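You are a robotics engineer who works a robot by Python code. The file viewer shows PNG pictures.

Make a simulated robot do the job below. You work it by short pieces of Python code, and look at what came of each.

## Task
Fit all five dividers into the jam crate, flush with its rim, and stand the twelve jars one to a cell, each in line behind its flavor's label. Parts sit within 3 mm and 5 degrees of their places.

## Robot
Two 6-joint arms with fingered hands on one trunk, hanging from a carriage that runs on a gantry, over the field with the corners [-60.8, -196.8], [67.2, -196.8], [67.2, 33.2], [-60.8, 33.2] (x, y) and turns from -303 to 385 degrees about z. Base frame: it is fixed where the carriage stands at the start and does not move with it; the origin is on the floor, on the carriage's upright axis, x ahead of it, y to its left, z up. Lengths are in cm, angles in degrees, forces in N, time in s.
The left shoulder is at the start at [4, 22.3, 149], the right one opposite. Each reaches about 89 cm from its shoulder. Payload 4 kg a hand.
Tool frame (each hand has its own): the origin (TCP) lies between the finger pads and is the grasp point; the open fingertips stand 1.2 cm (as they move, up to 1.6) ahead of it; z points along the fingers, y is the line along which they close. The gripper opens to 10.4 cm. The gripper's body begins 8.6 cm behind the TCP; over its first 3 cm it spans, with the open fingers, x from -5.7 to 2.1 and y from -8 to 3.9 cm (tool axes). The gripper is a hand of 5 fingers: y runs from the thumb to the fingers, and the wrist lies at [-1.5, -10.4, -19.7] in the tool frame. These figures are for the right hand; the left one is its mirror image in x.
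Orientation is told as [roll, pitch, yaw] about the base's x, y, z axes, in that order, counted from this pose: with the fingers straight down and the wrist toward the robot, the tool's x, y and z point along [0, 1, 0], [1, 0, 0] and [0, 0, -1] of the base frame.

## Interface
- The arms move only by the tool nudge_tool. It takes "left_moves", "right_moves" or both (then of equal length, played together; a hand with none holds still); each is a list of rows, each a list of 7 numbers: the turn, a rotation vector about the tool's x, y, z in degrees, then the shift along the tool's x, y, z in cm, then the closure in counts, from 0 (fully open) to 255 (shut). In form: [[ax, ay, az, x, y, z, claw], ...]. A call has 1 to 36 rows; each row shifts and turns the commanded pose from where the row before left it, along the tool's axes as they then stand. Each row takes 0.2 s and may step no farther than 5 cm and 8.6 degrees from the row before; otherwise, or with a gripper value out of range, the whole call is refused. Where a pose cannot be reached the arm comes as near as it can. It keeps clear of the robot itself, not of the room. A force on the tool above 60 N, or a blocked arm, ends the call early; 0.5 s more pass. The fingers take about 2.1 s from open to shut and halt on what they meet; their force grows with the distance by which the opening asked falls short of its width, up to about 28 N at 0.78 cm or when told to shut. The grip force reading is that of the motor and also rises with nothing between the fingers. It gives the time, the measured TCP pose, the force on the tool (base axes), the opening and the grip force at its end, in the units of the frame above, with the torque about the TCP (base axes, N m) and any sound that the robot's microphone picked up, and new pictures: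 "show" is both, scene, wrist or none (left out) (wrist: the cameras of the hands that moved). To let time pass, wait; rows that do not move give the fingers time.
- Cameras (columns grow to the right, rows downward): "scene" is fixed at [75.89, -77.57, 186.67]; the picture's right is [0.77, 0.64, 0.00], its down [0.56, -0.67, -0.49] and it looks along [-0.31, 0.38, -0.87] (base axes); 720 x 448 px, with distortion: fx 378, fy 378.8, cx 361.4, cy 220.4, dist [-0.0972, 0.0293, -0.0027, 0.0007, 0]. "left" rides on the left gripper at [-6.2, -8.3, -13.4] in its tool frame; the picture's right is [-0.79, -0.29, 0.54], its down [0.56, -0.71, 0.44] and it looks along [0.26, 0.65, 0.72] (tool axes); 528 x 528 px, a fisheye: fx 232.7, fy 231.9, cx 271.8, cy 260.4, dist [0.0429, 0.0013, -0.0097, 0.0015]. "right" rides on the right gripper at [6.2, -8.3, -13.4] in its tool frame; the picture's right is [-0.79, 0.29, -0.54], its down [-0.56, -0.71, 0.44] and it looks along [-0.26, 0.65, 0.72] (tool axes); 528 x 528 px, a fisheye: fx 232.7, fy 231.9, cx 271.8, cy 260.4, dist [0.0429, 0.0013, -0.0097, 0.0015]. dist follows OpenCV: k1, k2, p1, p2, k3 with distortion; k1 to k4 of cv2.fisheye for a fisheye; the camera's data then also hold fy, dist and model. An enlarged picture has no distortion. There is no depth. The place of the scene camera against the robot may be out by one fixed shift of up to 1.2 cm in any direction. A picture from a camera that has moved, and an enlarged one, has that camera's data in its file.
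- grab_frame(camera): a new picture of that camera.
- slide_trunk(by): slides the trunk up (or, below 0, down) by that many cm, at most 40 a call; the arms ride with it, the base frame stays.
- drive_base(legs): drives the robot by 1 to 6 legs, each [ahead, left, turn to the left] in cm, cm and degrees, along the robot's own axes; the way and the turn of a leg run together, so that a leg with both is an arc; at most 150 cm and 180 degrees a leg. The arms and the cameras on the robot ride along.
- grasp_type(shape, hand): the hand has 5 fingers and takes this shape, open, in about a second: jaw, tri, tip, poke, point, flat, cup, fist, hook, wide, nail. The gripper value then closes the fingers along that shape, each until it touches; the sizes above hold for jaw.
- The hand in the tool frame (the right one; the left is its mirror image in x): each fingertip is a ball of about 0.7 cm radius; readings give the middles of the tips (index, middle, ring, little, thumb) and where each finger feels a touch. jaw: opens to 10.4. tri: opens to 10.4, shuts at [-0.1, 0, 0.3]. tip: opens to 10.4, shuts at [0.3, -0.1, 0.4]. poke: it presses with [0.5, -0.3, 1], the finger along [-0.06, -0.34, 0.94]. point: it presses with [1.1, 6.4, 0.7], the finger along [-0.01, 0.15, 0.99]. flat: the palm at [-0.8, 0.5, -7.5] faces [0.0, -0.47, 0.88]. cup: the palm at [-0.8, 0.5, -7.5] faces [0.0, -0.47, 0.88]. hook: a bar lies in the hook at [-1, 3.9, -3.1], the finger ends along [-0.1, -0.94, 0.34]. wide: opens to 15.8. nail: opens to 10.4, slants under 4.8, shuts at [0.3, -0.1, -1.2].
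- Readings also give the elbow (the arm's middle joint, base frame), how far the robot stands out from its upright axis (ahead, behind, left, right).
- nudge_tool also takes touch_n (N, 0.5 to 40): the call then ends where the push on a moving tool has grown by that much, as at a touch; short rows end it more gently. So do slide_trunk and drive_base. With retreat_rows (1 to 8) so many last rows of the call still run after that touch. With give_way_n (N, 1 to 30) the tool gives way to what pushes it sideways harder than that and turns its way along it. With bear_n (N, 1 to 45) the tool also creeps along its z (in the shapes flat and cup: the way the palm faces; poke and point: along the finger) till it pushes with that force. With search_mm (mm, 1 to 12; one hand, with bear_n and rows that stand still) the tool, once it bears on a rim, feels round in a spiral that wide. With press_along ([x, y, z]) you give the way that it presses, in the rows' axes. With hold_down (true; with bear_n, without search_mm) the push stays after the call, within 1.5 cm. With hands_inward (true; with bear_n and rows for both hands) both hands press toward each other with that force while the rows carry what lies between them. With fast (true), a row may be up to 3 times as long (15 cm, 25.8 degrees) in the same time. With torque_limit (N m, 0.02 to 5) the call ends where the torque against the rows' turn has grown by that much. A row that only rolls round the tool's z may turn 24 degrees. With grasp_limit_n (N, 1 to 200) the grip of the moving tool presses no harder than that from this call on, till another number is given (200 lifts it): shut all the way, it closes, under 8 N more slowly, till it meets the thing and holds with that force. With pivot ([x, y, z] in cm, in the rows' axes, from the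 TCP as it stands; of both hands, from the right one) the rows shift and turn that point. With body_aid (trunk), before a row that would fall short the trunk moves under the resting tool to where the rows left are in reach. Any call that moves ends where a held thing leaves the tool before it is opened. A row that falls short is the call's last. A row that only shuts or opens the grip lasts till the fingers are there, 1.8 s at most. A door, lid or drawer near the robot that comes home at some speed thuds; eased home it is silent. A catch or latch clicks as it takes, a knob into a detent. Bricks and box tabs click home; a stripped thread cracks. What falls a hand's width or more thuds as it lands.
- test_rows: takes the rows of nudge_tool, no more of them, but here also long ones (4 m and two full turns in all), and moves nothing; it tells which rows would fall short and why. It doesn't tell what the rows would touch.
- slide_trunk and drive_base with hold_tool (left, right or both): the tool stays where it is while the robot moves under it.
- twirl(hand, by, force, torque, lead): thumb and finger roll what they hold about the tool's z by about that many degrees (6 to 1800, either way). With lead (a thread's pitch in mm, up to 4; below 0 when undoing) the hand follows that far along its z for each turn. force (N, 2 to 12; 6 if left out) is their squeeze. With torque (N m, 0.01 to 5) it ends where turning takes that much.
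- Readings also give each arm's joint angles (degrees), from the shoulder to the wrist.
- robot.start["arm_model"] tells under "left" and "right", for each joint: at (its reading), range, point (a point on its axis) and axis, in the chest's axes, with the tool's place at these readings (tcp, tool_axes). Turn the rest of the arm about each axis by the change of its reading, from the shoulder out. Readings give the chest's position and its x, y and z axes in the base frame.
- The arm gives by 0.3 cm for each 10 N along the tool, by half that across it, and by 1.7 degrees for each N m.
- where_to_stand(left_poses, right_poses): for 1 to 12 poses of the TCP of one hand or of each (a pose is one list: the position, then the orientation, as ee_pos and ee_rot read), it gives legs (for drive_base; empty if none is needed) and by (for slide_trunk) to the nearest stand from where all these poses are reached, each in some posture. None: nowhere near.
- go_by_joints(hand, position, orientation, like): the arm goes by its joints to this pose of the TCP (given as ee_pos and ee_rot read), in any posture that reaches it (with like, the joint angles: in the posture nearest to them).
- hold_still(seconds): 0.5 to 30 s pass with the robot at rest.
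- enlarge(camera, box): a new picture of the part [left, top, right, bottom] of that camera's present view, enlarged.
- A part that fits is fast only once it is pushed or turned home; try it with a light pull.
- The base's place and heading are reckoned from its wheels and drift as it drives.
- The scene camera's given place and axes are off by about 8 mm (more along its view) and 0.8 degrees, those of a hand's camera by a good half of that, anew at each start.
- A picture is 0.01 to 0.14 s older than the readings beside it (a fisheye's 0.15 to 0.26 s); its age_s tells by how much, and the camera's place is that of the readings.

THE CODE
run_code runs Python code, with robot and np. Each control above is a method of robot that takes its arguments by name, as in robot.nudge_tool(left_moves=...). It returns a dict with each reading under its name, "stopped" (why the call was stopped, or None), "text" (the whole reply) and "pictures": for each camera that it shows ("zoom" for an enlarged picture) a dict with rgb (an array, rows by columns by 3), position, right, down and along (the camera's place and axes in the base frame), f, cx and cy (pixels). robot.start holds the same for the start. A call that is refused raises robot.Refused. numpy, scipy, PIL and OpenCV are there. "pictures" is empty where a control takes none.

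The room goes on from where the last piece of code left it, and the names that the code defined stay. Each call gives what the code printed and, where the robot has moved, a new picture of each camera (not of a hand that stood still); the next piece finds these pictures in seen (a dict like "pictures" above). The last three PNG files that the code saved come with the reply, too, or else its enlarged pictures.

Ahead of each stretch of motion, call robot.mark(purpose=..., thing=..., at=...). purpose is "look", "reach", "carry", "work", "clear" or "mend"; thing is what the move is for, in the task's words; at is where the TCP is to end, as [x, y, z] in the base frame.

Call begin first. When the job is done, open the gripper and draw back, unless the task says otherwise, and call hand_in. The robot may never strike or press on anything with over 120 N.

Request:
begin()

```text
The code runs in /workdir/runs/start0.
time: 0.0
left_ee_pos: [59.18, 42.49, 99.63]
left_ee_rot: [0.0, 0.0, 0.0]
left_wrist_force: [-0.5, -0.4, 0.3]
left_wrist_torque: [-0.02, -0.02, 0.01]
left_gripper_width: 10.35
left_grasp_force: 0.1
left_shape: jaw
left_fingertips: [[-1.08, 5.84, 0.3], [1.0, 5.9, 0.43], [3.02, 5.91, -0.01], [5.55, 5.45, -1.74], [0.06, -5.92, 0.19]]
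left_joint angles: [21.3, 19.4, 0.0, 72.8, 22.1, -58.2, -6.7]
left_elbow: [18.51, 33.69, 119.71]
right_ee_pos: [23.06, -79.79, 101.55]
right_ee_rot: [0.1, 0.0, 0.0]
right_wrist_force: [-0.4, 0.2, 0.0]
right_wrist_torque: [0.01, 0.0, 0.02]
right_gripper_width: 10.36
right_grasp_force: 0.1
right_shape: jaw
right_fingertips: [[1.07, 5.79, 0.2], [-1.08, 5.88, 0.36], [-3.09, 5.81, -0.03], [-5.44, 5.52, -1.84], [0.0, -5.96, 0.2]]
right_joint angles: [-14.9, 71.1, 0.0, 37.1, 131.0, -50.7, -77.4]
right_elbow: [4.2, -54.96, 137.55]
trunk travel left (down, up): [-74.3, 5.7]
robot x, y, heading: [-0.19, 0.44, 0.1]
stands out: [66.8, 9.4, 48.7, 86.0]
chest position: [0.06, -0.09, 149.0]
chest axes: [[1.0, 0.0, 0.0], [0.0, 1.0, 0.0], [0.0, 0.0, 1.0]]
at 0 s; pictures: scene, right, left
```

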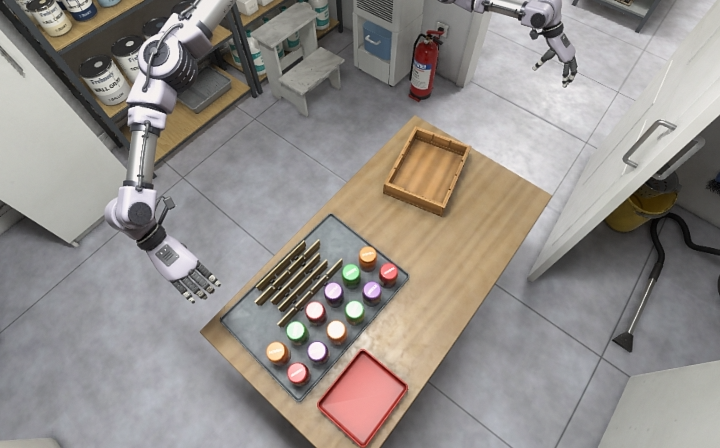

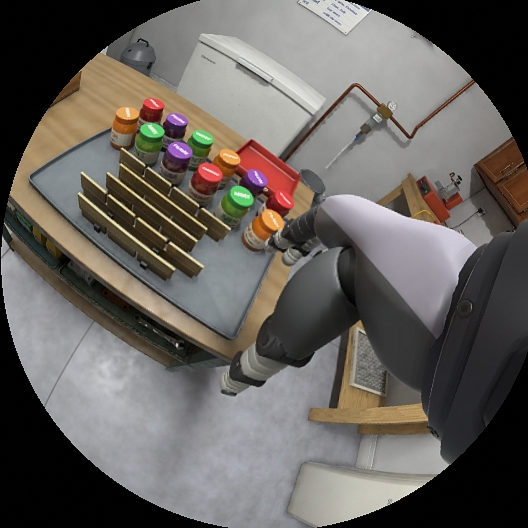

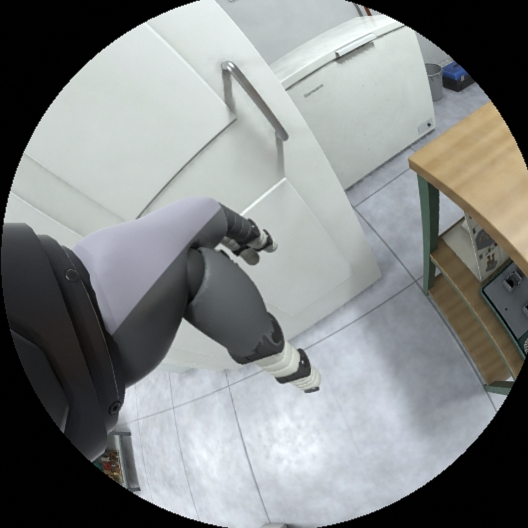

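```python
from PIL import Image
import cv2, json
print(robot.start.keys())
print({k:(v if k!='rgb' else v.shape) for k,v in robot.start['pictures']['scene'].items()})
print({k:(v if k!='rgb' else v.shape) for k,v in robot.start['pictures']['right'].items()})
print(robot.start['arm_model'])
z1=robot.enlarge(camera='scene', box=[370,115,490,225])
z2=robot.enlarge(camera='scene', box=[240,225,360,335])
z3=robot.enlarge(camera='scene', box=[255,235,415,395])
for z in (z1,z2,z3):
    print({k:(v if k!='rgb' else v.shape) for k,v in z['pictures']['zoom'].items()})
print(z1['text'])
```

```text
dict_keys(['stopped', 'text', 'time', 'left_ee_pos', 'left_ee_rot', 'left_wrist_force', 'left_wrist_torque', 'left_gripper_width', 'left_grasp_force', 'left_shape', 'left_fingertips', 'left_joint angles', 'left_elbow', 'right_ee_pos', 'right_ee_rot', 'right_wrist_force', 'right_wrist_torque', 'right_gripper_width', 'right_grasp_force', 'right_shape', 'right_fingertips', 'right_joint angles', 'right_elbow', 'trunk travel left (down, up)', 'robot x, y, heading', 'stands out', 'chest position', 'chest axes', 'pictures', 'arm_model'])
{'position': array([ 75.89, -77.57, 186.67]), 'right': array([0.7718, 0.6358, 0.    ]), 'down': array([ 0.555 , -0.6737, -0.4879]), 'along': array([-0.3102,  0.3765, -0.8729]), 'f': 378.0, 'cx': 361.4, 'cy': 220.4, 'fy': 378.8, 'dist': array([-0.0972,  0.0293, -0.0027,  0.0007,  0.    ]), 'model': 'radial', 'age_s': 0.077, 'rgb': (448, 720, 3)}
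{'position': array([ 14.62, -73.53, 114.98]), 'right': array([ 0.2881, -0.7887,  0.5432]), 'down': array([-0.7057, -0.5582, -0.4362]), 'along': array([ 0.6472, -0.2576, -0.7175]), 'f': 232.7, 'cx': 271.8, 'cy': 260.4, 'fy': 231.9, 'dist': array([ 0.0429,  0.0013, -0.0097,  0.0015]), 'model': 'fisheye', 'age_s': 0.213, 'rgb': (528, 528, 3)}
{'left': {'at': [21.3, 19.43, 0.0, 72.78, 22.14, -58.19, -6.65], 'range': [[-66.0, 170.0], [-23.0, 147.0], [0.0, 0.0], [2.0, 144.0], [-164.0, 164.0], [-115.0, 115.0], [-172.0, 172.0]], 'point': [[4.0, 15.24, 0.0], [4.0, 22.3, 0.0], [7.54, 25.73, -9.07], [18.61, 33.75, -29.13], [28.56, 35.69, -31.14], [48.81, 43.97, -29.75], [52.12, 43.97, -34.14]], 'axis': [[0.0, -1.0, 0.0], [0.9317, 0.0, 0.3633], [0.0, 0.0, 0.0], [0.1209, -0.943, -0.31], [-0.9913, -0.0985, -0.087], [0.0926, -0.9933, 0.0697], [-0.6018, 0.0, 0.7986]], 'slides': [False, False, False, False, False, False, False], 'tcp': [59.25, 42.47, -49.47], 'tool_axes': [[-0.0001, 1.0, 0.0], [1.0, 0.0001, 0.0], [0.0, 0.0, -1.0]]}, 'right': {'at': [-14.91, 71.07, 0.0, 37.1, 130.97, -50.65, -77.37], 'range': [[-66.0, 170.0], [-23.0, 147.0], [0.0, 0.0], [2.0, 144.0], [-164.0, 164.0], [-115.0, 115.0], [-172.0, 172.0]], 'point': [[4.0, -15.23, 0.0], [4.0, -22.3, 0.0], [3.14, -32.06, -3.23], [4.05, -54.85, -11.56], [6.67, -64.03, -15.52], [12.64, -81.24, -27.71], [15.95, -81.24, -32.1]], 'axis': [[0.0, -1.0, 0.0], [-0.9663, 0.0, 0.2573], [0.0, 0.0, 0.0], [0.2434, -0.3244, 0.9141], [0.5164, -0.7544, -0.4052], [-0.7795, -0.2181, -0.5872], [0.6016, 0.0004, -0.7988]], 'slides': [False, False, False, False, False, False, False], 'tcp': [23.08, -79.73, -47.43], 'tool_axes': [[0.0002, 1.0, 0.0006], [1.0, -0.0002, -0.0003], [-0.0003, 0.0006, -1.0]]}}
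{'position': array([ 75.89, -77.57, 186.67]), 'right': array([0.7718, 0.6358, 0.    ]), 'down': array([ 0.555 , -0.6737, -0.4879]), 'along': array([-0.3102,  0.3765, -0.8729]), 'f': 1526.5, 'cx': 78.7, 'cy': 430.7, 'age_s': 0.077, 'rgb': (450, 720, 3)}
{'position': array([ 75.89, -77.57, 186.67]), 'right': array([0.7718, 0.6358, 0.    ]), 'down': array([ 0.555 , -0.6737, -0.4879]), 'along': array([-0.3102,  0.3765, -0.8729]), 'f': 1513.0, 'cx': 610.9, 'cy': -18.4, 'age_s': 0.077, 'rgb': (450, 720, 3)}
{'position': array([ 75.89, -77.57, 186.67]), 'right': array([0.7718, 0.6358, 0.    ]), 'down': array([ 0.555 , -0.6737, -0.4879]), 'along': array([-0.3102,  0.3765, -0.8729]), 'f': 1027.8, 'cx': 434.6, 'cy': -39.6, 'age_s': 0.077, 'rgb': (450, 720, 3)}
4.04 times; it has an f, cx and cy of its own
at 0 s; pictures: 002_zoom.png, 003_zoom.png, 004_zoom.png
```

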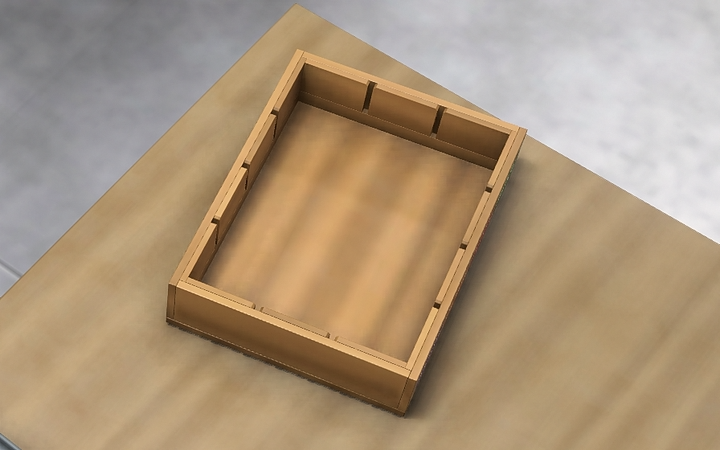

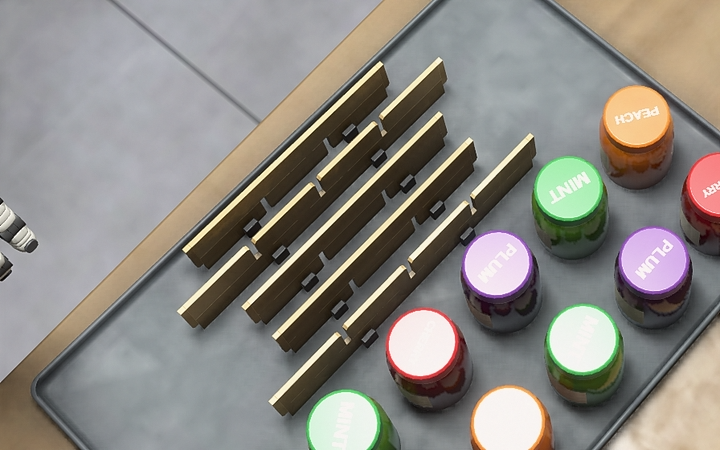

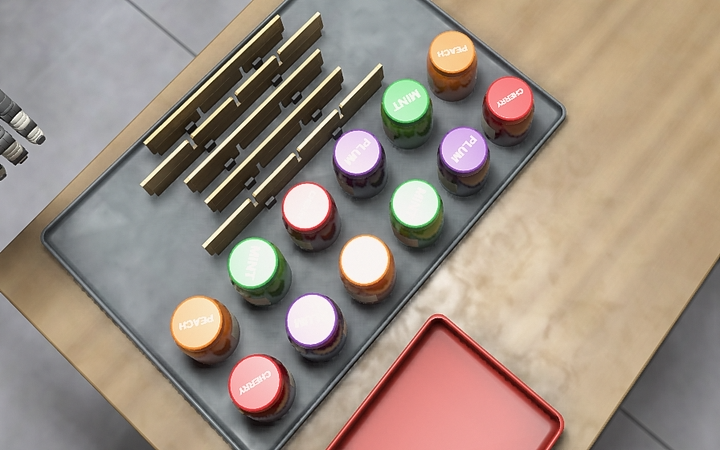

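```python
from scipy.spatial.transform import Rotation as Rot
import os
R0=np.array([[0,1,0],[1,0,0],[0,0,-1]],float).T
def rpy2R(rpy): return Rot.from_euler('xyz',rpy,degrees=True).as_matrix()@R0
def R2rpy(R): return Rot.from_matrix(R@R0.T).as_euler('xyz',degrees=True)
def camR(c): return np.array([c['right'],c['down'],c['along']])
def ray(c,uv):
    uv=np.asarray(uv,float).reshape(-1,1,2)
    K=np.array([[c['f'],0,c['cx']],[0,c.get('fy',c['f']),c['cy']],[0,0,1]])
    m=c.get('model',None)
    if m=='fisheye':
        x=(uv[:,0,0]-c['cx'])/c['f']; y=(uv[:,0,1]-c['cy'])/c['fy']
        td=np.hypot(x,y); th=td.copy(); k=c['dist']
        for _ in range(20):
            th=td/(1+k[0]*th**2+k[1]*th**4+k[2]*th**6+k[3]*th**8)
        s=np.sin(th)/np.maximum(td,1e-9)
        d=np.stack([x*s,y*s,np.cos(th)],1)
    else:
        if m=='radial': p=cv2.undistortPoints(uv,K,np.array(c['dist']))[:,0]
        else: p=np.stack([(uv[:,0,0]-c['cx'])/c['f'],(uv[:,0,1]-c['cy'])/c.get('fy',c['f'])],1)
        d=np.c_[p,np.ones(len(p))]
    d=d@camR(c); return d/np.linalg.norm(d,axis=1,keepdims=True)
def onz(c,uv,z):
    d=ray(c,uv); t=(z-c['position'][2])/d[:,2]
    return np.array(c['position'])+d*t[:,None]
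def proj(c,P):
    P=np.asarray(P,float).reshape(-1,3); q=(P-c['position'])@camR(c).T
    m=c.get('model',None); fy=c.get('fy',c['f'])
    if m=='fisheye':
        r=np.hypot(q[:,0],q[:,1]); th=np.arctan2(r,q[:,2]); k=c['dist']
        td=th*(1+k[0]*th**2+k[1]*th**4+k[2]*th**6+k[3]*th**8)
        x=q[:,0]/np.maximum(r,1e-9)*td; y=q[:,1]/np.maximum(r,1e-9)*td
    else:
        x=q[:,0]/q[:,2]; y=q[:,1]/q[:,2]
        if m=='radial':
            k1,k2,p1,p2,k3=c['dist']; r2=x*x+y*y; f=1+k1*r2+k2*r2**2+k3*r2**3
            x,y=x*f+2*p1*x*y+p2*(r2+2*x*x), y*f+p1*(r2+2*y*y)+2*p2*x*y
    return np.stack([c['f']*x+c['cx'],fy*y+c['cy']],1)
def tri(obs):
    A=np.zeros((3,3)); b=np.zeros(3)
    for c,uv in obs:
        d=ray(c,uv)[0]; M=np.eye(3)-np.outer(d,d); A+=M; b+=M@c['position']
    P=np.linalg.solve(A,b)
    res=[np.linalg.norm(np.cross(P-c['position'],ray(c,uv)[0])) for c,uv in obs]
    return P,np.round(res,2)
def zoom(cam,box):
    return robot.enlarge(camera=cam,box=list(box))['pictures']['zoom']
def save(c,name,scale=1):
    im=Image.fromarray(c['rgb'] if isinstance(c,dict) else c)
    if scale!=1: im=im.resize((int(im.width*scale),int(im.height*scale)),Image.LANCZOS)
    im.save(name)
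np.set_printoptions(precision=2,suppress=True,linewidth=150)
S0=robot.start['pictures']
Zc=z1['pictures']['zoom']; Zd=z2['pictures']['zoom']; Zj=z3['pictures']['zoom']
a=zoom('right',[60,130,250,300])
b=zoom('right',[100,85,305,260])
c=zoom('scene',[430,140,480,220])
print(a['rgb'].shape)
```

```text
(528, 528, 3)
at 0 s; pictures: 005_zoom.png, 006_zoom.png, 007_zoom.png
```

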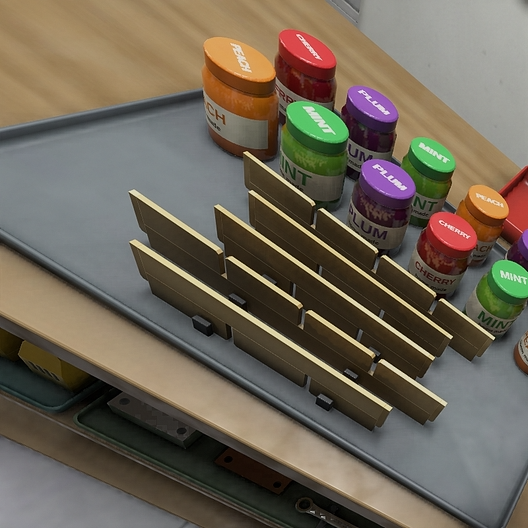

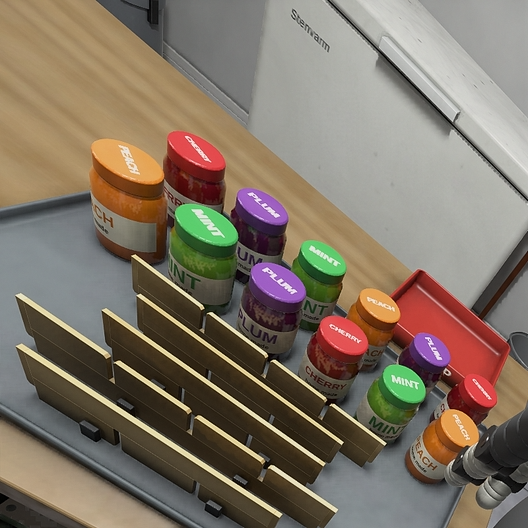

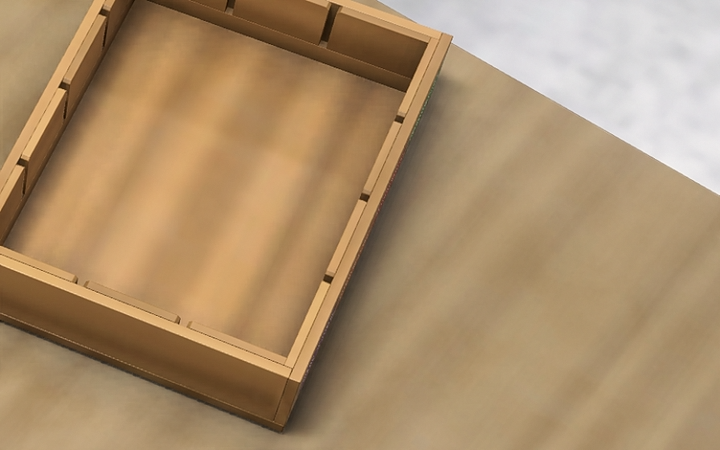

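```python
Ra=a; Rb=b
pairs={'d1':[((381,63),(133,241)),((185,249),(388,407))],'d2':[((441,58),(132,191)),((180,312),(443,404))],'d3':[((441,113),(217,206)),((244,305),(434,359))],'d4':[((472,139),(251,191)),((274,335),(449,336))],'d5':[((532,134),(246,153)),((272,402),(491,338))]}
for k,v in pairs.items():
    P=[tri([(Zd,s),(Ra,r)]) for s,r in v]
    print(k,P,np.linalg.norm(P[0][0]-P[1][0]))
J=[((452,52),(127,160)),((510,97),(196,151)),((406,102),(206,227)),((464,149),(262,208)),((358,154),(277,282)),((416,205),(323,257)),((307,208),(344,335)),((367,261),(381,304)),((254,264),(403,383)),((313,319),(432,349)),((198,322),(458,428)),((255,383),(481,389))]
for s,r in J: print(tri([(Zj,s),(Rb,r)]))
print('tray corner',tri([(Zd,(33,390)),(S0['right'],(233,337))]))
c=zoom('scene',[445,140,475,185]); c2=zoom('scene',[432,175,462,220])
save(c,'a.png',2);save(c2,'b.png',2)
```

```text
d1 [(array([ 30.89, -50.5 ,  83.88]), array([0.83, 0.83])), (array([ 30.13, -70.21,  84.38]), array([1., 1.]))] 19.731179298631886
d2 [(array([ 34.18, -47.36,  83.98]), array([0.86, 0.86])), (array([ 33.1 , -73.55,  84.33]), array([1.03, 1.03]))] 26.215847976434826
d3 [(array([ 37.24, -50.8 ,  84.07]), array([0.91, 0.91])), (array([ 36.32, -70.57,  84.56]), array([1.19, 1.19]))] 19.797144976396265
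d4 [(array([ 40.42, -50.95,  84.19]), array([0.92, 0.92])), (array([ 39.44, -70.56,  84.57]), array([1.01, 1.01]))] 19.639369925833883
d5 [(array([ 43.61, -47.9 ,  84.25]), array([0.95, 0.95])), (array([ 42.48, -73.85,  84.41]), array([1.03, 1.03]))] 25.973670348394105
(array([ 49.44, -42.87,  87.4 ]), array([0.76, 0.76]))
(array([ 57.25, -43.18,  87.43]), array([0.92, 0.92]))
(array([ 49.19, -50.22,  87.08]), array([0.84, 0.84]))
(array([ 56.97, -50.53,  87.31]), array([0.95, 0.95]))
(array([ 48.99, -57.53,  87.22]), array([0.81, 0.81]))
(array([ 56.81, -57.9 ,  87.45]), array([0.86, 0.86]))
(array([ 48.7 , -64.94,  87.32]), array([0.93, 0.93]))
(array([ 56.62, -65.19,  87.61]), array([1.04, 1.04]))
(array([ 48.34, -72.14,  87.34]), array([0.99, 0.99]))
(array([ 56.11, -72.41,  87.57]), array([1.13, 1.13]))
(array([ 47.89, -79.31,  87.42]), array([1.11, 1.11]))
(array([ 55.74, -79.7 ,  87.77]), array([1.08, 1.08]))
tray corner (array([ 27.48, -83.63,  80.75]), array([1.04, 1.04]))
at 0 s; pictures: a.png, b.png
```

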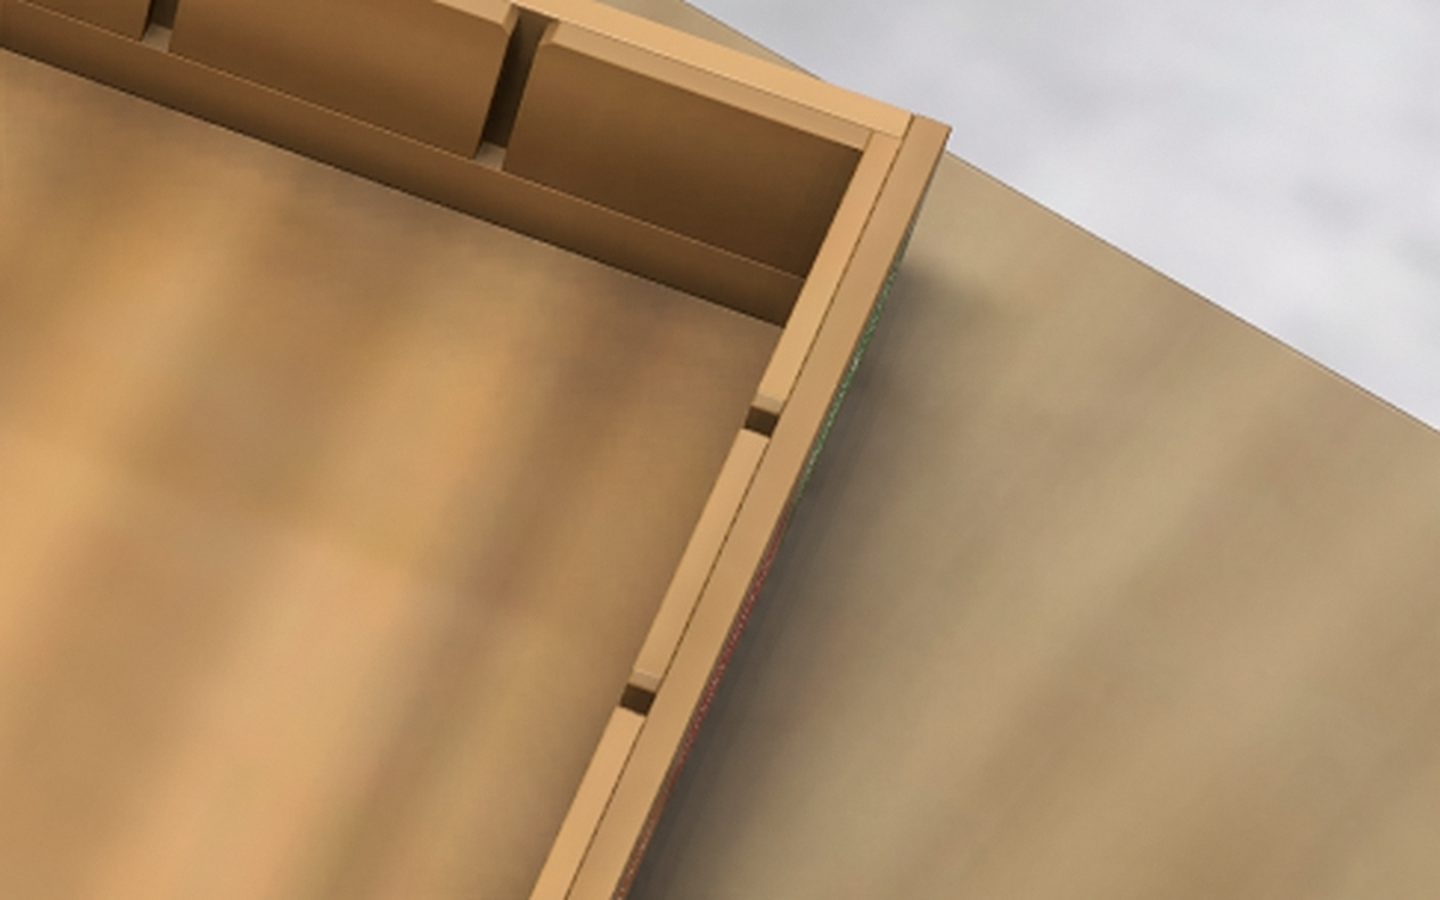

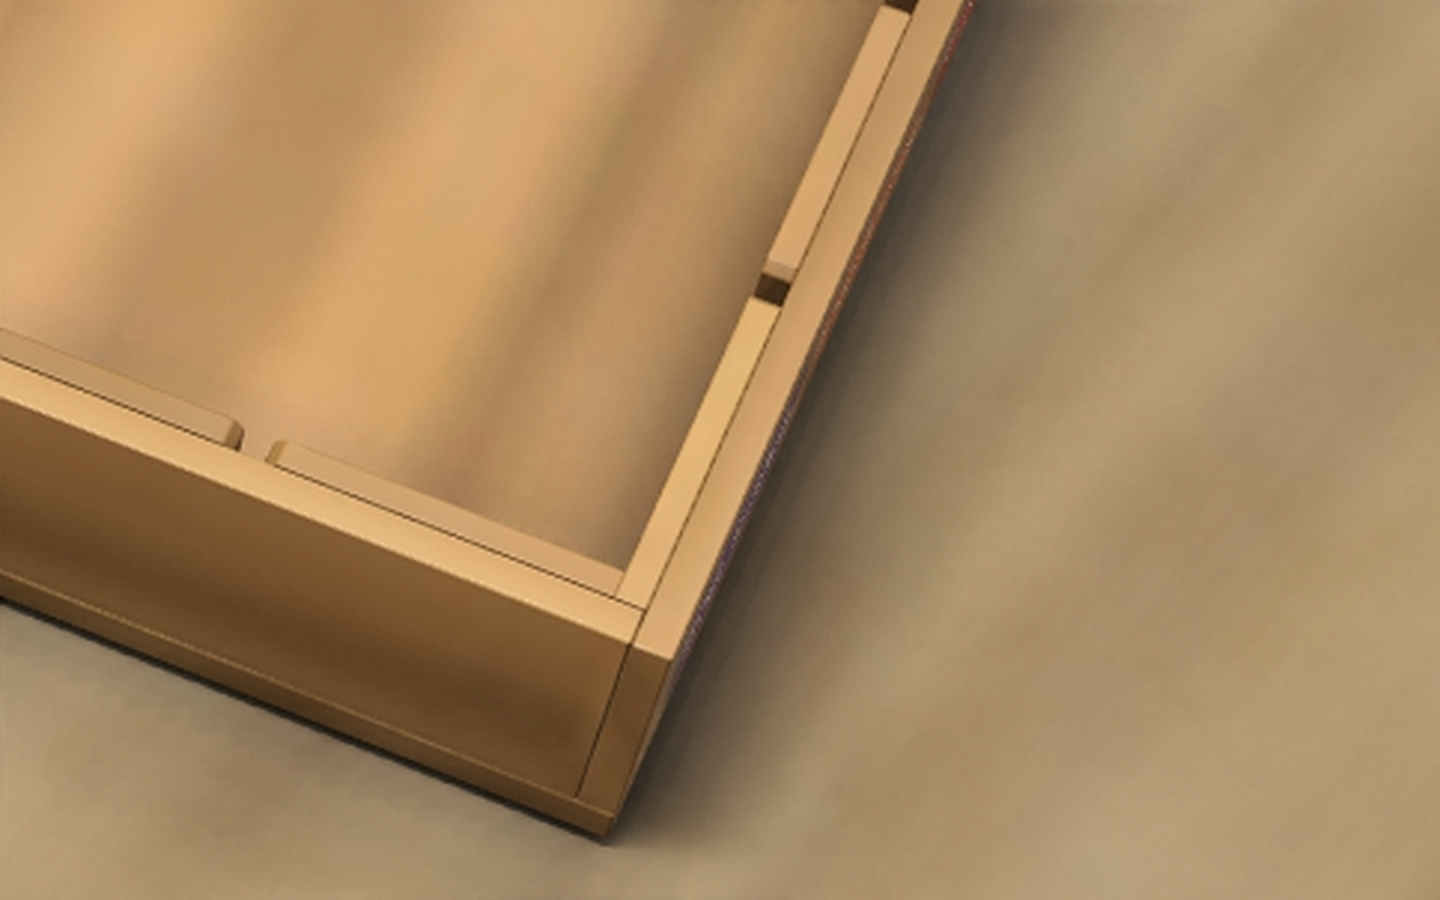

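```python
for z in (84,85,86):
    P=onz(Zc,[(299,49),(527,129),(417,381),(167,285)],z); print(z,P,[np.linalg.norm(P[i]-P[(i+1)%4]).round(2) for i in range(4)])
    print(np.degrees(np.arctan2(*(P[1]-P[0])[[1,0]])),np.degrees(np.arctan2(*(P[2]-P[3])[[1,0]])),np.degrees(np.arctan2(*(P[0]-P[3])[[1,0]])),np.degrees(np.arctan2(*(P[1]-P[2])[[1,0]])))
print(onz(Zc,[(166,320),(405,416)],79.5))
print('table',onz(S0['scene'],[(416,116),(551,196),(201,331)],79.5))
def tips(r,h):
    R=rpy2R(r[h+'_ee_rot']); return np.array(r[h+'_ee_pos'])+np.array(r[h+'_fingertips'])@R.T
from PIL import ImageDraw
def mark(c,P,name,scale=2,uv=None,col=(255,0,0),lines=None):
    im=Image.fromarray(c['rgb']).resize((c['rgb'].shape[1]*scale,c['rgb'].shape[0]*scale),Image.LANCZOS); d=ImageDraw.Draw(im)
    if P is not None:
        for i,(u,v) in enumerate(proj(c,P)):
            u=(u+.5)*scale-.5; v=(v+.5)*scale-.5; d.ellipse([u-2,v-2,u+2,v+2],fill=col); d.text((u+4,v),str(i),fill=col)
    if lines is not None:
        for A,B in lines:
            q=(proj(c,np.linspace(A,B,12))+.5)*scale-.5; d.line([tuple(x) for x in q],fill=(0,255,255),width=1)
    im.save(name)
Hr=zoom('scene',[140,225,240,315]); Hl=zoom('scene',[520,20,600,95]); Hw=zoom('right',[200,180,400,410])
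mark(Hr,tips(robot.start,'right'),'a.png');mark(Hl,tips(robot.start,'left'),'b.png');mark(Hw,tips(robot.start,'right'),'c.png')
```

```text
84 [[ 29.73   9.49  84.  ]
 [ 50.34  14.51  84.  ]
 [ 57.05 -12.96  84.  ]
 [ 36.31 -18.23  84.  ]] [np.float64(21.21), np.float64(28.28), np.float64(21.4), np.float64(28.49)]
13.693526698629338 14.267227604963239 103.35830973506553 103.73766107691384
85 [[ 30.18   8.64  85.  ]
 [ 50.59  13.61  85.  ]
 [ 57.24 -13.59  85.  ]
 [ 36.7  -18.81  85.  ]] [np.float64(21.0), np.float64(28.0), np.float64(21.19), np.float64(28.21)]
13.693526698629363 14.26722760496321 103.35830973506555 103.73766107691385
86 [[ 30.63   7.79  86.  ]
 [ 50.84  12.72  86.  ]
 [ 57.42 -14.22  86.  ]
 [ 37.08 -19.39  86.  ]] [np.float64(20.8), np.float64(27.72), np.float64(20.98), np.float64(27.93)]
13.693526698629382 14.267227604963233 103.35830973506553 103.73766107691385
[[ 36.69 -18.49  79.5 ]
 [ 57.3  -13.52  79.5 ]]
table [[ 24.76  17.74  79.5 ]
 [ 82.22  17.57  79.5 ]
 [ 25.44 -88.47  79.5 ]]
at 0 s; pictures: a.png, b.png, c.png
```

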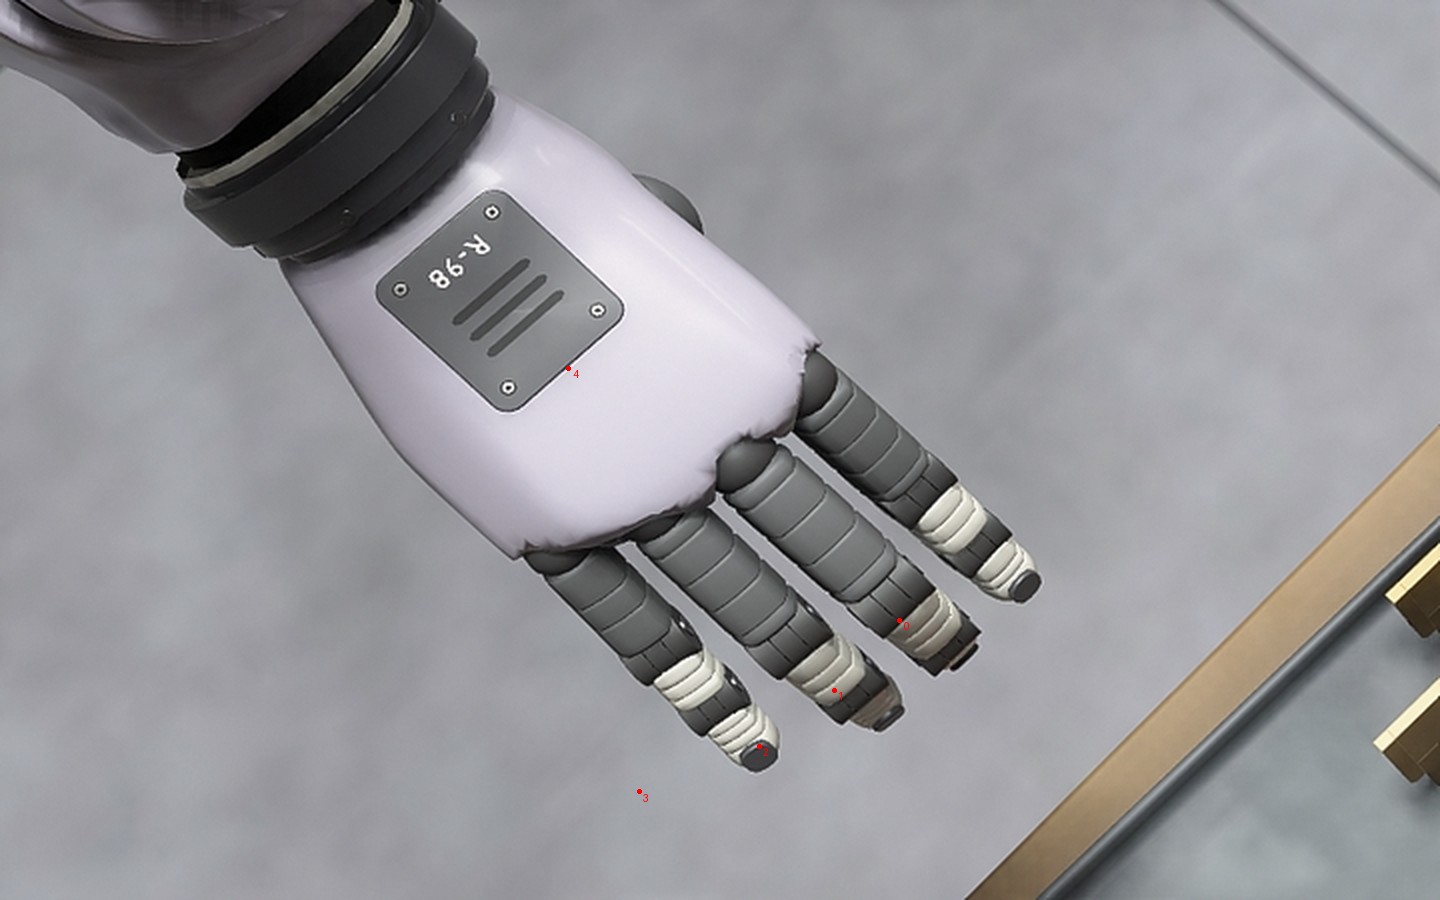

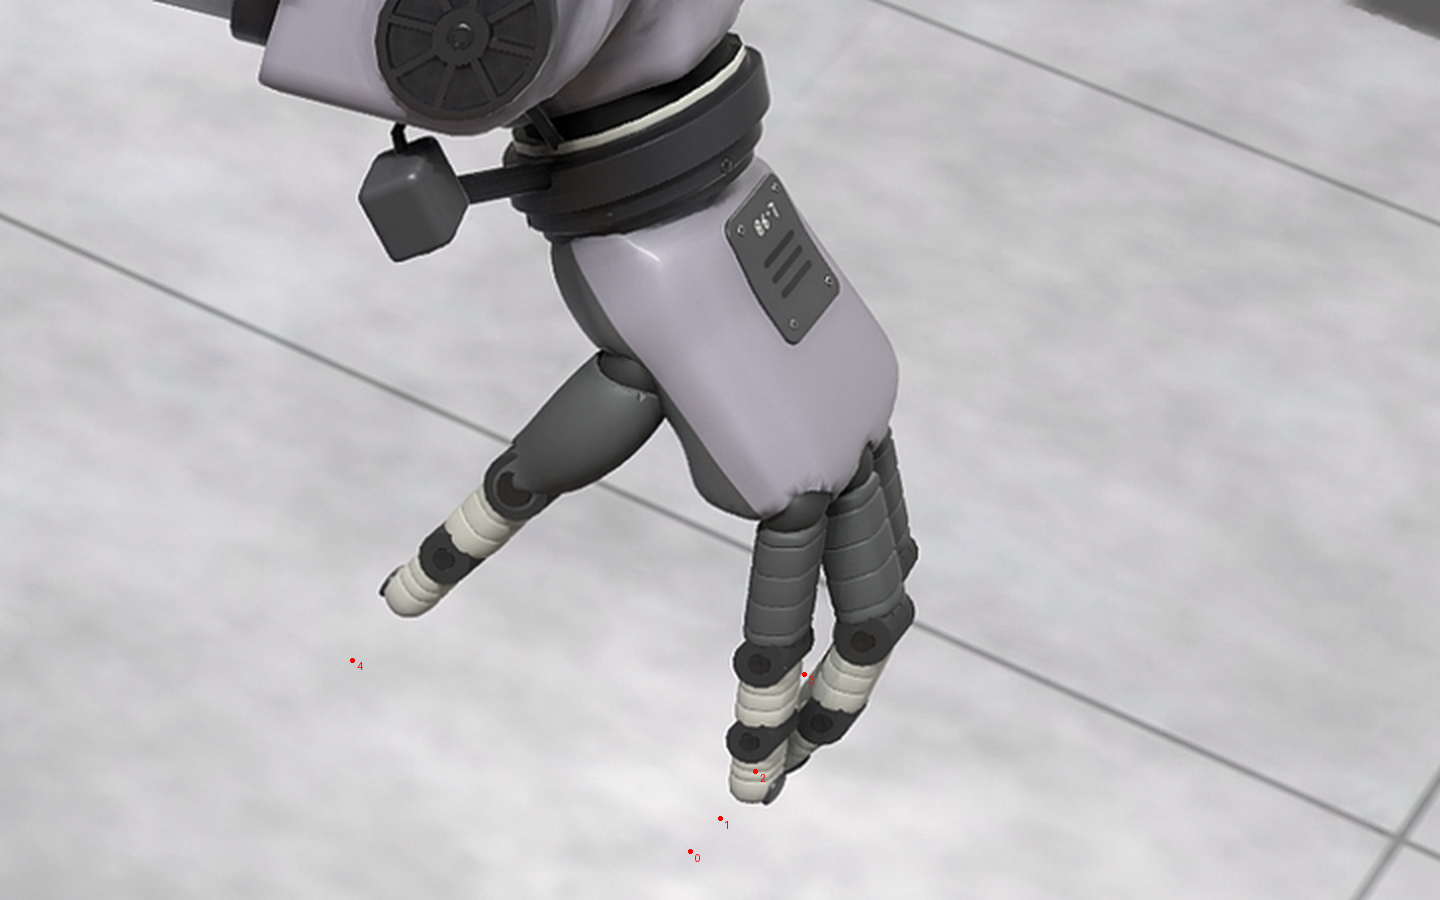

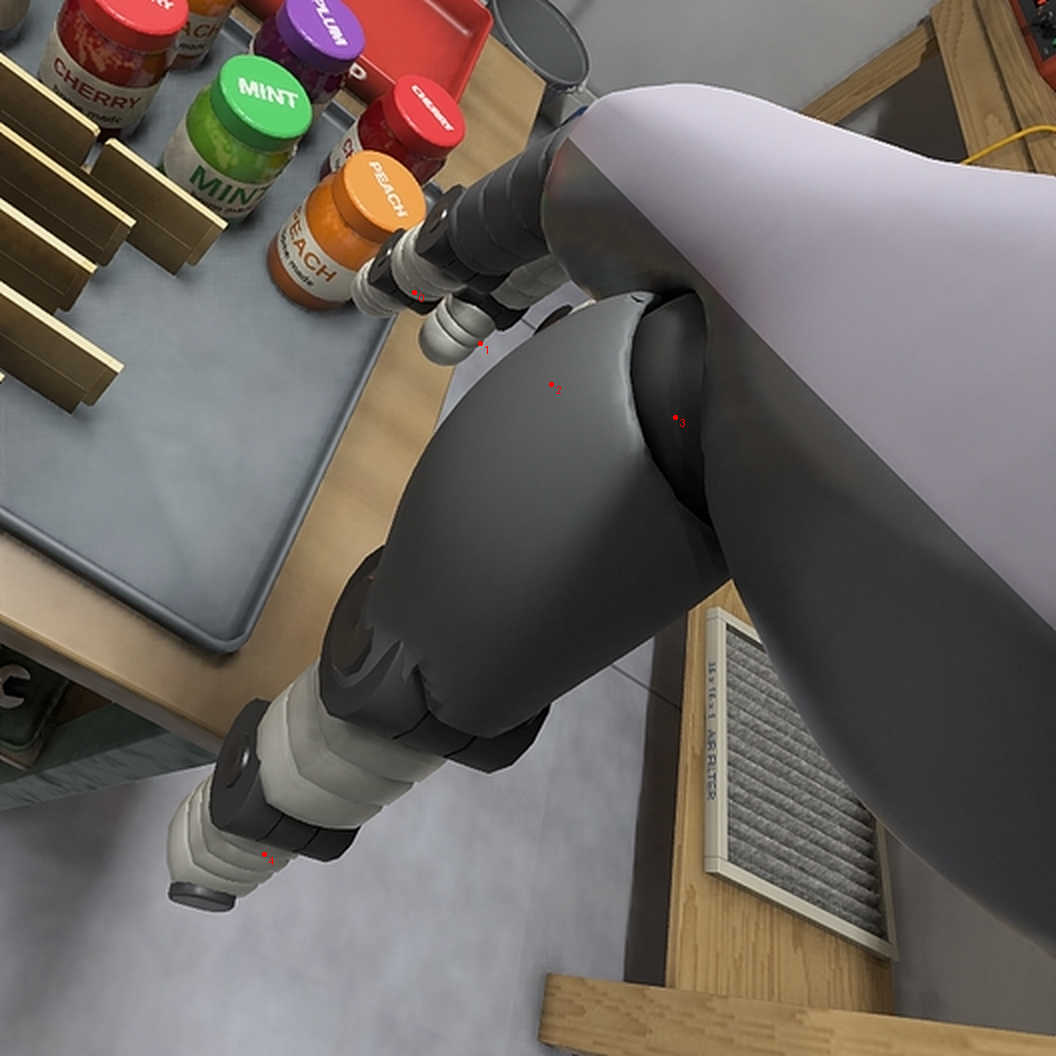

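```python
from scipy.optimize import least_squares
AM=robot.start['arm_model']
def fk(q,h='right'):
    m=AM[h]; R=np.eye(3); t=np.zeros(3); pts=[]
    for i in range(7):
        p=np.array(m['point'][i]); pts.append(R@p+t)
        a=np.array(m['axis'][i],float)
        if np.linalg.norm(a)<.5: continue
        Ri=Rot.from_rotvec(a/np.linalg.norm(a)*np.radians(q[i]-m['at'][i])).as_matrix()
        t=R@(p-Ri@p)+t; R=R@Ri
    return R@np.array(m['tcp'])+t, R@np.array(m['tool_axes']).T, np.array(pts)
idx=[0,1,3,4,5,6]
def ik(p,R,chest,q0,h='right',head=0):
    Rh=Rot.from_euler('z',head,degrees=True).as_matrix()
    pl=Rh.T@(np.array(p)-chest); Rl=Rh.T@R
    rg=np.array(AM[h]['range'])[idx]
    def f(x):
        q=np.zeros(7); q[idx]=x; P,Q,_=fk(q,h)
        return np.r_[P-pl,Rot.from_matrix(Q@Rl.T).as_rotvec()*30]
    s=least_squares(f,np.clip(np.array(q0)[idx],rg[:,0]+.1,rg[:,1]-.1),bounds=(rg[:,0],rg[:,1]),max_nfev=40)
    q=np.zeros(7); q[idx]=s.x
    return q,np.linalg.norm(s.fun)
poses=[('d2',[33,-60,84],-2),('d5',[43,-60,84],-2),('jfar',[56,-79,86],45),('jn',[48,-79,86],45),('j0',[49,-43,86],45),('L1',[40,-2,84],14),('L2',[46,0,84],14),('S1',[45,-7,84],104),('S3',[42,6,84],104),('c1',[35,8,87],59),('c2',[47,10,87],59),('c3',[52,-9,87],59),('c3h',[40,-12,100],59)]
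for ch in ([0,-20,149],[5,-15,135],[0,-15,130],[10,-15,140]):
    print(ch); q=np.array(AM['right']['at'])
    for n,p,y in poses:
        q2,e=ik(p,rpy2R([0,0,y]),np.array(ch,float),q); print('  ',n,q2.round(0),round(e,2))
        if e<.1:q=q2
print(robot.where_to_stand(right_poses=[p+[0,0,y] for n,p,y in poses[:12]]))
```

```text
[0, -20, 149]
   d2 [-22.  20.   0.  90.  17. -31.   3.] 0.0
   d5 [ -4.  16.   0.  77.  19. -36.  -3.] 0.0
   jfar [ 39.  32.   0.  21.  65. -56. -96.] 9.08
   jn [  34.   36.    0.   21.   72.  -61. -100.] 5.26
   j0 [ 10.   5.   0.  73.  35. -59. -57.] 0.0
   L1 [  17.  -23.    0.   31.  155.   14. -172.] 7.35
   L2 [  28.  -23.    0.   20.  156.   14. -170.] 6.58
   S1 [  42.  -23.    0.    9.   30.  -54. -106.] 4.19
   S3 [  41.  -23.    0.    5.   47.  -50. -118.] 14.35
   c1 [  29.  -23.    0.    2.  108.  -22. -153.] 15.53
   c2 [  41.  -23.    0.    2.   81.  -25. -120.] 16.44
   c3 [ 48. -23.   0.   2.  30. -28. -70.] 2.68
   c3h [  5. -23.   0.  92.  21. -83. -61.] 10.65
[5, -15, 135]
   d2 [-60.  94.   0. 118. 164.  30. -70.] 1.49
   d5 [-24.  41.   0. 108.  25. -45.  20.] 0.0
   jfar [ 46.  43.   0.  21.  66. -74. -94.] 3.43
   jn [ 35.  48.   0.  29.  76. -79. -95.] 0.0
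   j0 [ -2.  18.   0. 109.  42. -77. -38.] 0.0
   L1 [-10. -23.   0.  94.  19. -56. -35.] 20.5
   L2 [  5. -23.   0.  78.  14. -54. -28.] 20.2
   S1 [ 18. -23.   0.  72.  23. -99. -93.] 7.09
   S3 [  52.  -23.    0.    2.   45.  -66. -108.] 14.7
   c1 [ -2. -23.   0.  85.  38. -75. -72.] 23.57
   c2 [ 52. -23.   0.   2.  55. -44. -84.] 19.04
   c3 [ 16. -23.   0.  83.  16. -81. -57.] 7.24
   c3h [   2.  -23.    0.  127.   24. -113.  -50.] 11.74
[0, -15, 130]
   d2 [-64. 116.   0. 119. 164.  36. -49.] 0.56
   d5 [-14.  42.   0. 110.  29. -55.  19.] 0.0
   jfar [ 54.  41.   0.  21.  59. -76. -90.] 4.39
   jn [ 49.  46.   0.  22.  66. -82. -93.] 0.46
   j0 [  8.  17.   0. 106.  42. -84. -36.] 0.0
   L1 [  2. -23.   0.  94.  13. -67. -26.] 20.85
   L2 [ 17. -23.   0.  74.   9. -63. -19.] 20.12
   S1 [  28.  -23.    0.   69.   24. -102.  -88.] 6.4
   S3 [  59.  -23.    0.    2.   45.  -71. -102.] 14.13
   c1 [  9. -23.   0.  84.  35. -83. -61.] 23.83
   c2 [ 61. -23.   0.   2.  50. -49. -73.] 18.56
   c3 [ 26. -23.   0.  78.  15. -85. -52.] 6.51
   c3h [  15.  -23.    0.  121.   23. -115.  -44.] 11.1
[10, -15, 140]
   d2 [-56.  72.   0. 111. 164.  21. -91.] 1.9
   d5 [-30.  37.   0. 104.  22. -36.  18.] 0.0
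   jfar [ 38.  44.   0.  22.  72. -71. -99.] 3.03
   jn [  29.   48.    0.   25.   82.  -75. -102.] 0.0
   j0 [-11.  18.   0. 109.  42. -69. -42.] 0.0
   L1 [-19. -23.   0.  90.  29. -41. -50.] 19.46
   L2 [ -5. -23.   0.  77.  21. -42. -39.] 19.61
   S1 [ 10. -23.   0.  73.  22. -93. -98.] 7.28
   S3 [  44.  -23.    0.    2.   46.  -60. -115.] 14.7
   c1 [-12. -23.   0.  81.  43. -65. -85.] 22.62
   c2 [  42.  -23.    0.    2.   67.  -36. -102.] 18.69
   c3 [  6. -23.   0.  85.  18. -76. -63.] 7.49
   c3h [ -11.  -23.    0.  130.   25. -105.  -58.] 11.99
{'stopped': None, 'text': 'legs: None\nby: None', 'legs': None, 'by': None, 'pictures': {}}
at 0 s; pictures: scene
```

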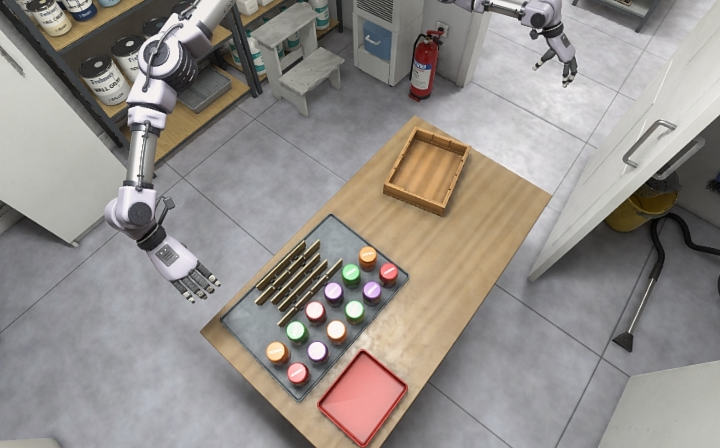

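```python
def rod(a,th):
    K=np.array([[0,-a[2],a[1]],[a[2],0,-a[0]],[-a[1],a[0],0]]); return np.eye(3)+np.sin(th)*K+(1-np.cos(th))*K@K
MM={h:dict(p=np.array(AM[h]['point'])[idx],a=np.array([np.array(AM[h]['axis'][i])/np.linalg.norm(AM[h]['axis'][i]) for i in idx]),at=np.array(AM[h]['at'])[idx],rg=np.array(AM[h]['range'])[idx],tcp=np.array(AM[h]['tcp']),T=Rot.from_matrix(np.array(AM[h]['tool_axes']).T).as_matrix()) for h in AM}
def fk6(x,h):
    m=MM[h]; R=np.eye(3); t=np.zeros(3); ps=[];As=[]
    for i in range(6):
        p=m['p'][i]; ps.append(R@p+t); As.append(R@m['a'][i])
        Ri=rod(m['a'][i],np.radians(x[i]-m['at'][i])); t=R@(p-Ri@p)+t; R=R@Ri
    return R@m['tcp']+t,R@m['T'],np.array(ps),np.array(As)
def Rz(d): return rod([0,0,1],np.radians(d))
def ik6(p,R,chest,x0,h='right',head=0):
    Rh=Rz(head); pl=Rh.T@(np.array(p)-chest); Rl=Rh.T@R; m=MM[h]; x=np.array(x0,float)
    for it in range(30):
        P,Q,ps,As=fk6(x,h); e=np.r_[pl-P,cv2.Rodrigues(Rl@Q.T)[0][:,0]*30]
        if np.linalg.norm(e)<.02: break
        Jm=np.r_[np.cross(As,P-ps).T,As.T*30]
        dx=np.degrees(np.linalg.solve(Jm.T@Jm+2*np.eye(6),Jm.T@e)); dx*=min(1,25/np.abs(dx).max())
        x=np.clip(x+dx,m['rg'][:,0],m['rg'][:,1])
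    return x,np.linalg.norm(e)
def marg(x,h='right'):
    m=MM[h]; return min((x-m['rg'][:,0]).min(),(m['rg'][:,1]-x).min(),x[2]-22,-x[4]-12)
need=[('d2',[33,-60,84],[-2]),('d5',[43,-60,84],[-2]),('jfar',[56,-79,86],[-45,45,0]),('L1',[40,-2,84],[14]),('L1h',[40,-2,93],[14]),('S3',[42,6,84],[104,-76]),('S3h',[42,6,93],[104,-76]),('S1',[45,-7,84],[104,-76]),('c1',[35,8,87],[59,-31]),('c1h',[35,8,96],[59,-31]),('c2',[47,10,87],[59,-31])]
import time,itertools
t0=time.time(); out=[]
for bx,by,hd,z in itertools.product([-5,5,15,25,35],[-30,-15,0,15],[0,20,40,60],[130,140,150]):
    ms=[]
    for n,p,ys in need:
        best=-99
        for y in ys:
            x,e=ik6(p,rpy2R([0,0,y]),np.array([bx,by,z],float),[10,20,70,20,-50,np.clip(-(y-hd),-120,120)],head=hd)
            best=max(best,marg(x) if e<.1 else -e-10)
        ms.append(best)
        if best<-16: break
    out.append((min(ms),bx,by,hd,z,np.round(ms)))
out.sort(key=lambda a:-a[0])
for o in out[:25]: print(o)
print(time.time()-t0)
```

```text
(np.float64(-0.9109225751612922), -5, -30, 60, 150, array([ 3.,  8., -1., 14., 10., 23., 27., 38., 10.,  7., 19.]))
(np.float64(-16.122342834300568), -5, -15, 20, 150, array([ -4.,   6., -16.]))
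(np.float64(-16.182785142397783), 15, -30, 60, 150, array([-14., -11., -13., -16.]))
(np.float64(-16.57060131474748), 5, -30, 40, 150, array([  7.,   8.,  19., -17.]))
(np.float64(-16.92488114766079), 35, -30, 40, 150, array([-17.]))
(np.float64(-17.241550300336737), 35, 15, 20, 140, array([-17.]))
(np.float64(-17.39562252607121), 25, -30, 60, 150, array([-17.]))
(np.float64(-17.733418857190514), 5, 0, 0, 140, array([  0.,  20., -18.]))
(np.float64(-17.78694001759741), 15, 0, 0, 150, array([  3.,  10., -18.]))
(np.float64(-17.902215928318903), 5, -30, 20, 130, array([-18.]))
(np.float64(-18.15526390562532), 15, 15, 0, 130, array([-18.]))
(np.float64(-18.20206387594985), 25, -30, 20, 150, array([-18.]))
(np.float64(-18.20206387594985), 35, -30, 20, 150, array([-15., -18.]))
(np.float64(-18.310362470152352), 5, 15, 40, 140, array([-18.]))
(np.float64(-18.740232511076044), 5, -30, 60, 150, array([-11.,   3.,   5.,   4., -13.,  17.,  15.,  28., -11., -19.]))
(np.float64(-18.989845997540765), 35, 15, 0, 150, array([-19.]))
(np.float64(-19.10770001153348), 15, 15, 0, 150, array([-19.]))
(np.float64(-19.258879051805383), -5, 15, 20, 140, array([-13., -19.]))
(np.float64(-19.595372960874712), -5, 15, 0, 140, array([-15., -20.]))
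(np.float64(-19.675377830105205), 25, 15, 0, 150, array([-20.]))
(np.float64(-20.138673945404992), 5, -15, 20, 150, array([-15.,  -4.,  -3., -20.]))
(np.float64(-20.176529893164393), -5, -15, 0, 150, array([ 19.,  21., -20.]))
(np.float64(-20.34954500717317), -5, 15, 40, 140, array([-20.]))
(np.float64(-20.362884712490292), 5, 15, 0, 150, array([-20.]))
(np.float64(-20.58571305799453), -5, 0, 0, 130, array([  7.,  38., -21.]))
5.8328893184661865
at 0 s; pictures: none, as the robot has not moved
```

```python
def ik6(p,R,chest,x0,h='right',head=0):
    Rh=Rz(head); pl=Rh.T@(np.array(p)-chest); Rl=Rh.T@R; m=MM[h]; x=np.array(x0,float)
    for it in range(25):
        P,Q,ps,As=fk6(x,h); e=np.r_[pl-P,cv2.Rodrigues(Rl@Q.T)[0][:,0]*30]
        if np.linalg.norm(e)<.02: break
        Jm=np.r_[np.cross(As,P-ps).T,As.T*30]
        dx=np.degrees(np.linalg.solve(Jm.T@Jm+(.05+.5*np.linalg.norm(e))*np.eye(6),Jm.T@e)); dx*=min(1,25/np.abs(dx).max())
        x=np.clip(x+dx,m['rg'][:,0],m['rg'][:,1])
    return x,np.linalg.norm(e)
need=[('L1',[40,-2,84],[14]),('jfar',[56,-79,86],[-45,45,0]),('d2',[33,-60,84],[-2]),('d1h',[30,-60,93],[-2]),('d5',[43,-60,84],[-2]),('L1h',[40,-2,93],[14]),('S3',[42,6,84],[104,-76]),('S3h',[42,6,93],[104,-76]),('S1',[45,-7,84],[104,-76]),('c1',[35,8,87],[59,-31]),('c1h',[35,8,96],[59,-31]),('c2',[47,10,87],[59,-31])]
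t0=time.time(); out=[]
for bx,by,hd,z in itertools.product([-12,-6,0,6,12],[-40,-33,-26,-19,-12,-5],[15,25,35,45,55,65,75],[138,145,152]):
    ms=[]
    for n,p,ys in need:
        best=-99
        for y in ys:
            x,e=ik6(p,rpy2R([0,0,y]),np.array([bx,by,z],float),[10,20,70,20,-50,np.clip(-(y-hd),-120,120)],head=hd)
            best=max(best,marg(x) if e<.1 else -e-10)
            if best>15: break
        ms.append(best)
        if best<-11: break
    out.append((round(min(ms),1),bx,by,hd,z,np.round(ms)))
out.sort(key=lambda a:-a[0])
for o in out[:25]: print(o)
print(time.time()-t0)
print(onz(S0['scene'],[(420,100),(465,88),(395,88),(305,115),(260,95),(77,245),(530,280),(600,375)],0))
```

```text
(np.float64(-11.0), -6, -26, 35, 152, array([  4., -11.]))
(np.float64(-11.0), -6, -12, 45, 138, array([ 10., -11.]))
(np.float64(-11.0), 0, -12, 35, 145, array([-11., -11.]))
(np.float64(-11.0), 6, -26, 45, 152, array([-11.]))
(np.float64(-11.0), 12, -5, 25, 152, array([-11.]))
(np.float64(-11.1), -12, -26, 75, 138, array([ 38., -11.]))
(np.float64(-11.1), -6, -19, 55, 145, array([ 15., -11.]))
(np.float64(-11.1), 6, -19, 65, 138, array([-11.]))
(np.float64(-11.2), -12, -5, 15, 138, array([-11.]))
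(np.float64(-11.2), -6, -33, 55, 145, array([  9.,  11., -11.]))
(np.float64(-11.2), 6, -12, 55, 145, array([  4., -11.]))
(np.float64(-11.3), -6, -33, 75, 145, array([ 24., -11.]))
(np.float64(-11.4), 0, -33, 75, 138, array([ 14., -11.]))
(np.float64(-11.4), 0, -19, 35, 152, array([  2., -11.]))
(np.float64(-11.5), 12, -33, 75, 145, array([  1., -12.]))
(np.float64(-11.6), 6, -12, 45, 145, array([-12.]))
(np.float64(-11.7), -12, -26, 65, 145, array([ 26., -12.]))
(np.float64(-11.7), -6, -5, 15, 145, array([-12.]))
(np.float64(-11.7), 0, -19, 45, 152, array([  7., -12.]))
(np.float64(-11.8), -12, -26, 35, 152, array([-12.]))
(np.float64(-11.8), -6, -26, 55, 152, array([ 14., -12.]))
(np.float64(-11.8), 12, -12, 45, 152, array([  1., -12.]))
(np.float64(-12.0), -6, -19, 15, 152, array([-12.]))
(np.float64(-12.0), 0, -12, 45, 145, array([  6., -12.]))
(np.float64(-12.1), 0, -26, 45, 145, array([-12.]))
14.62180233001709
[[ -19.84  102.75    0.  ]
 [  -2.04  133.83    0.  ]
 [ -40.46  101.24    0.  ]
 [ -71.67   41.52    0.  ]
 [-110.25   35.47   -0.  ]
 [-105.95 -113.66   -0.  ]
 [ 101.59   31.77    0.  ]
 [ 152.1     9.97    0.  ]]
at 0 s; pictures: none, as the robot has not moved
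```

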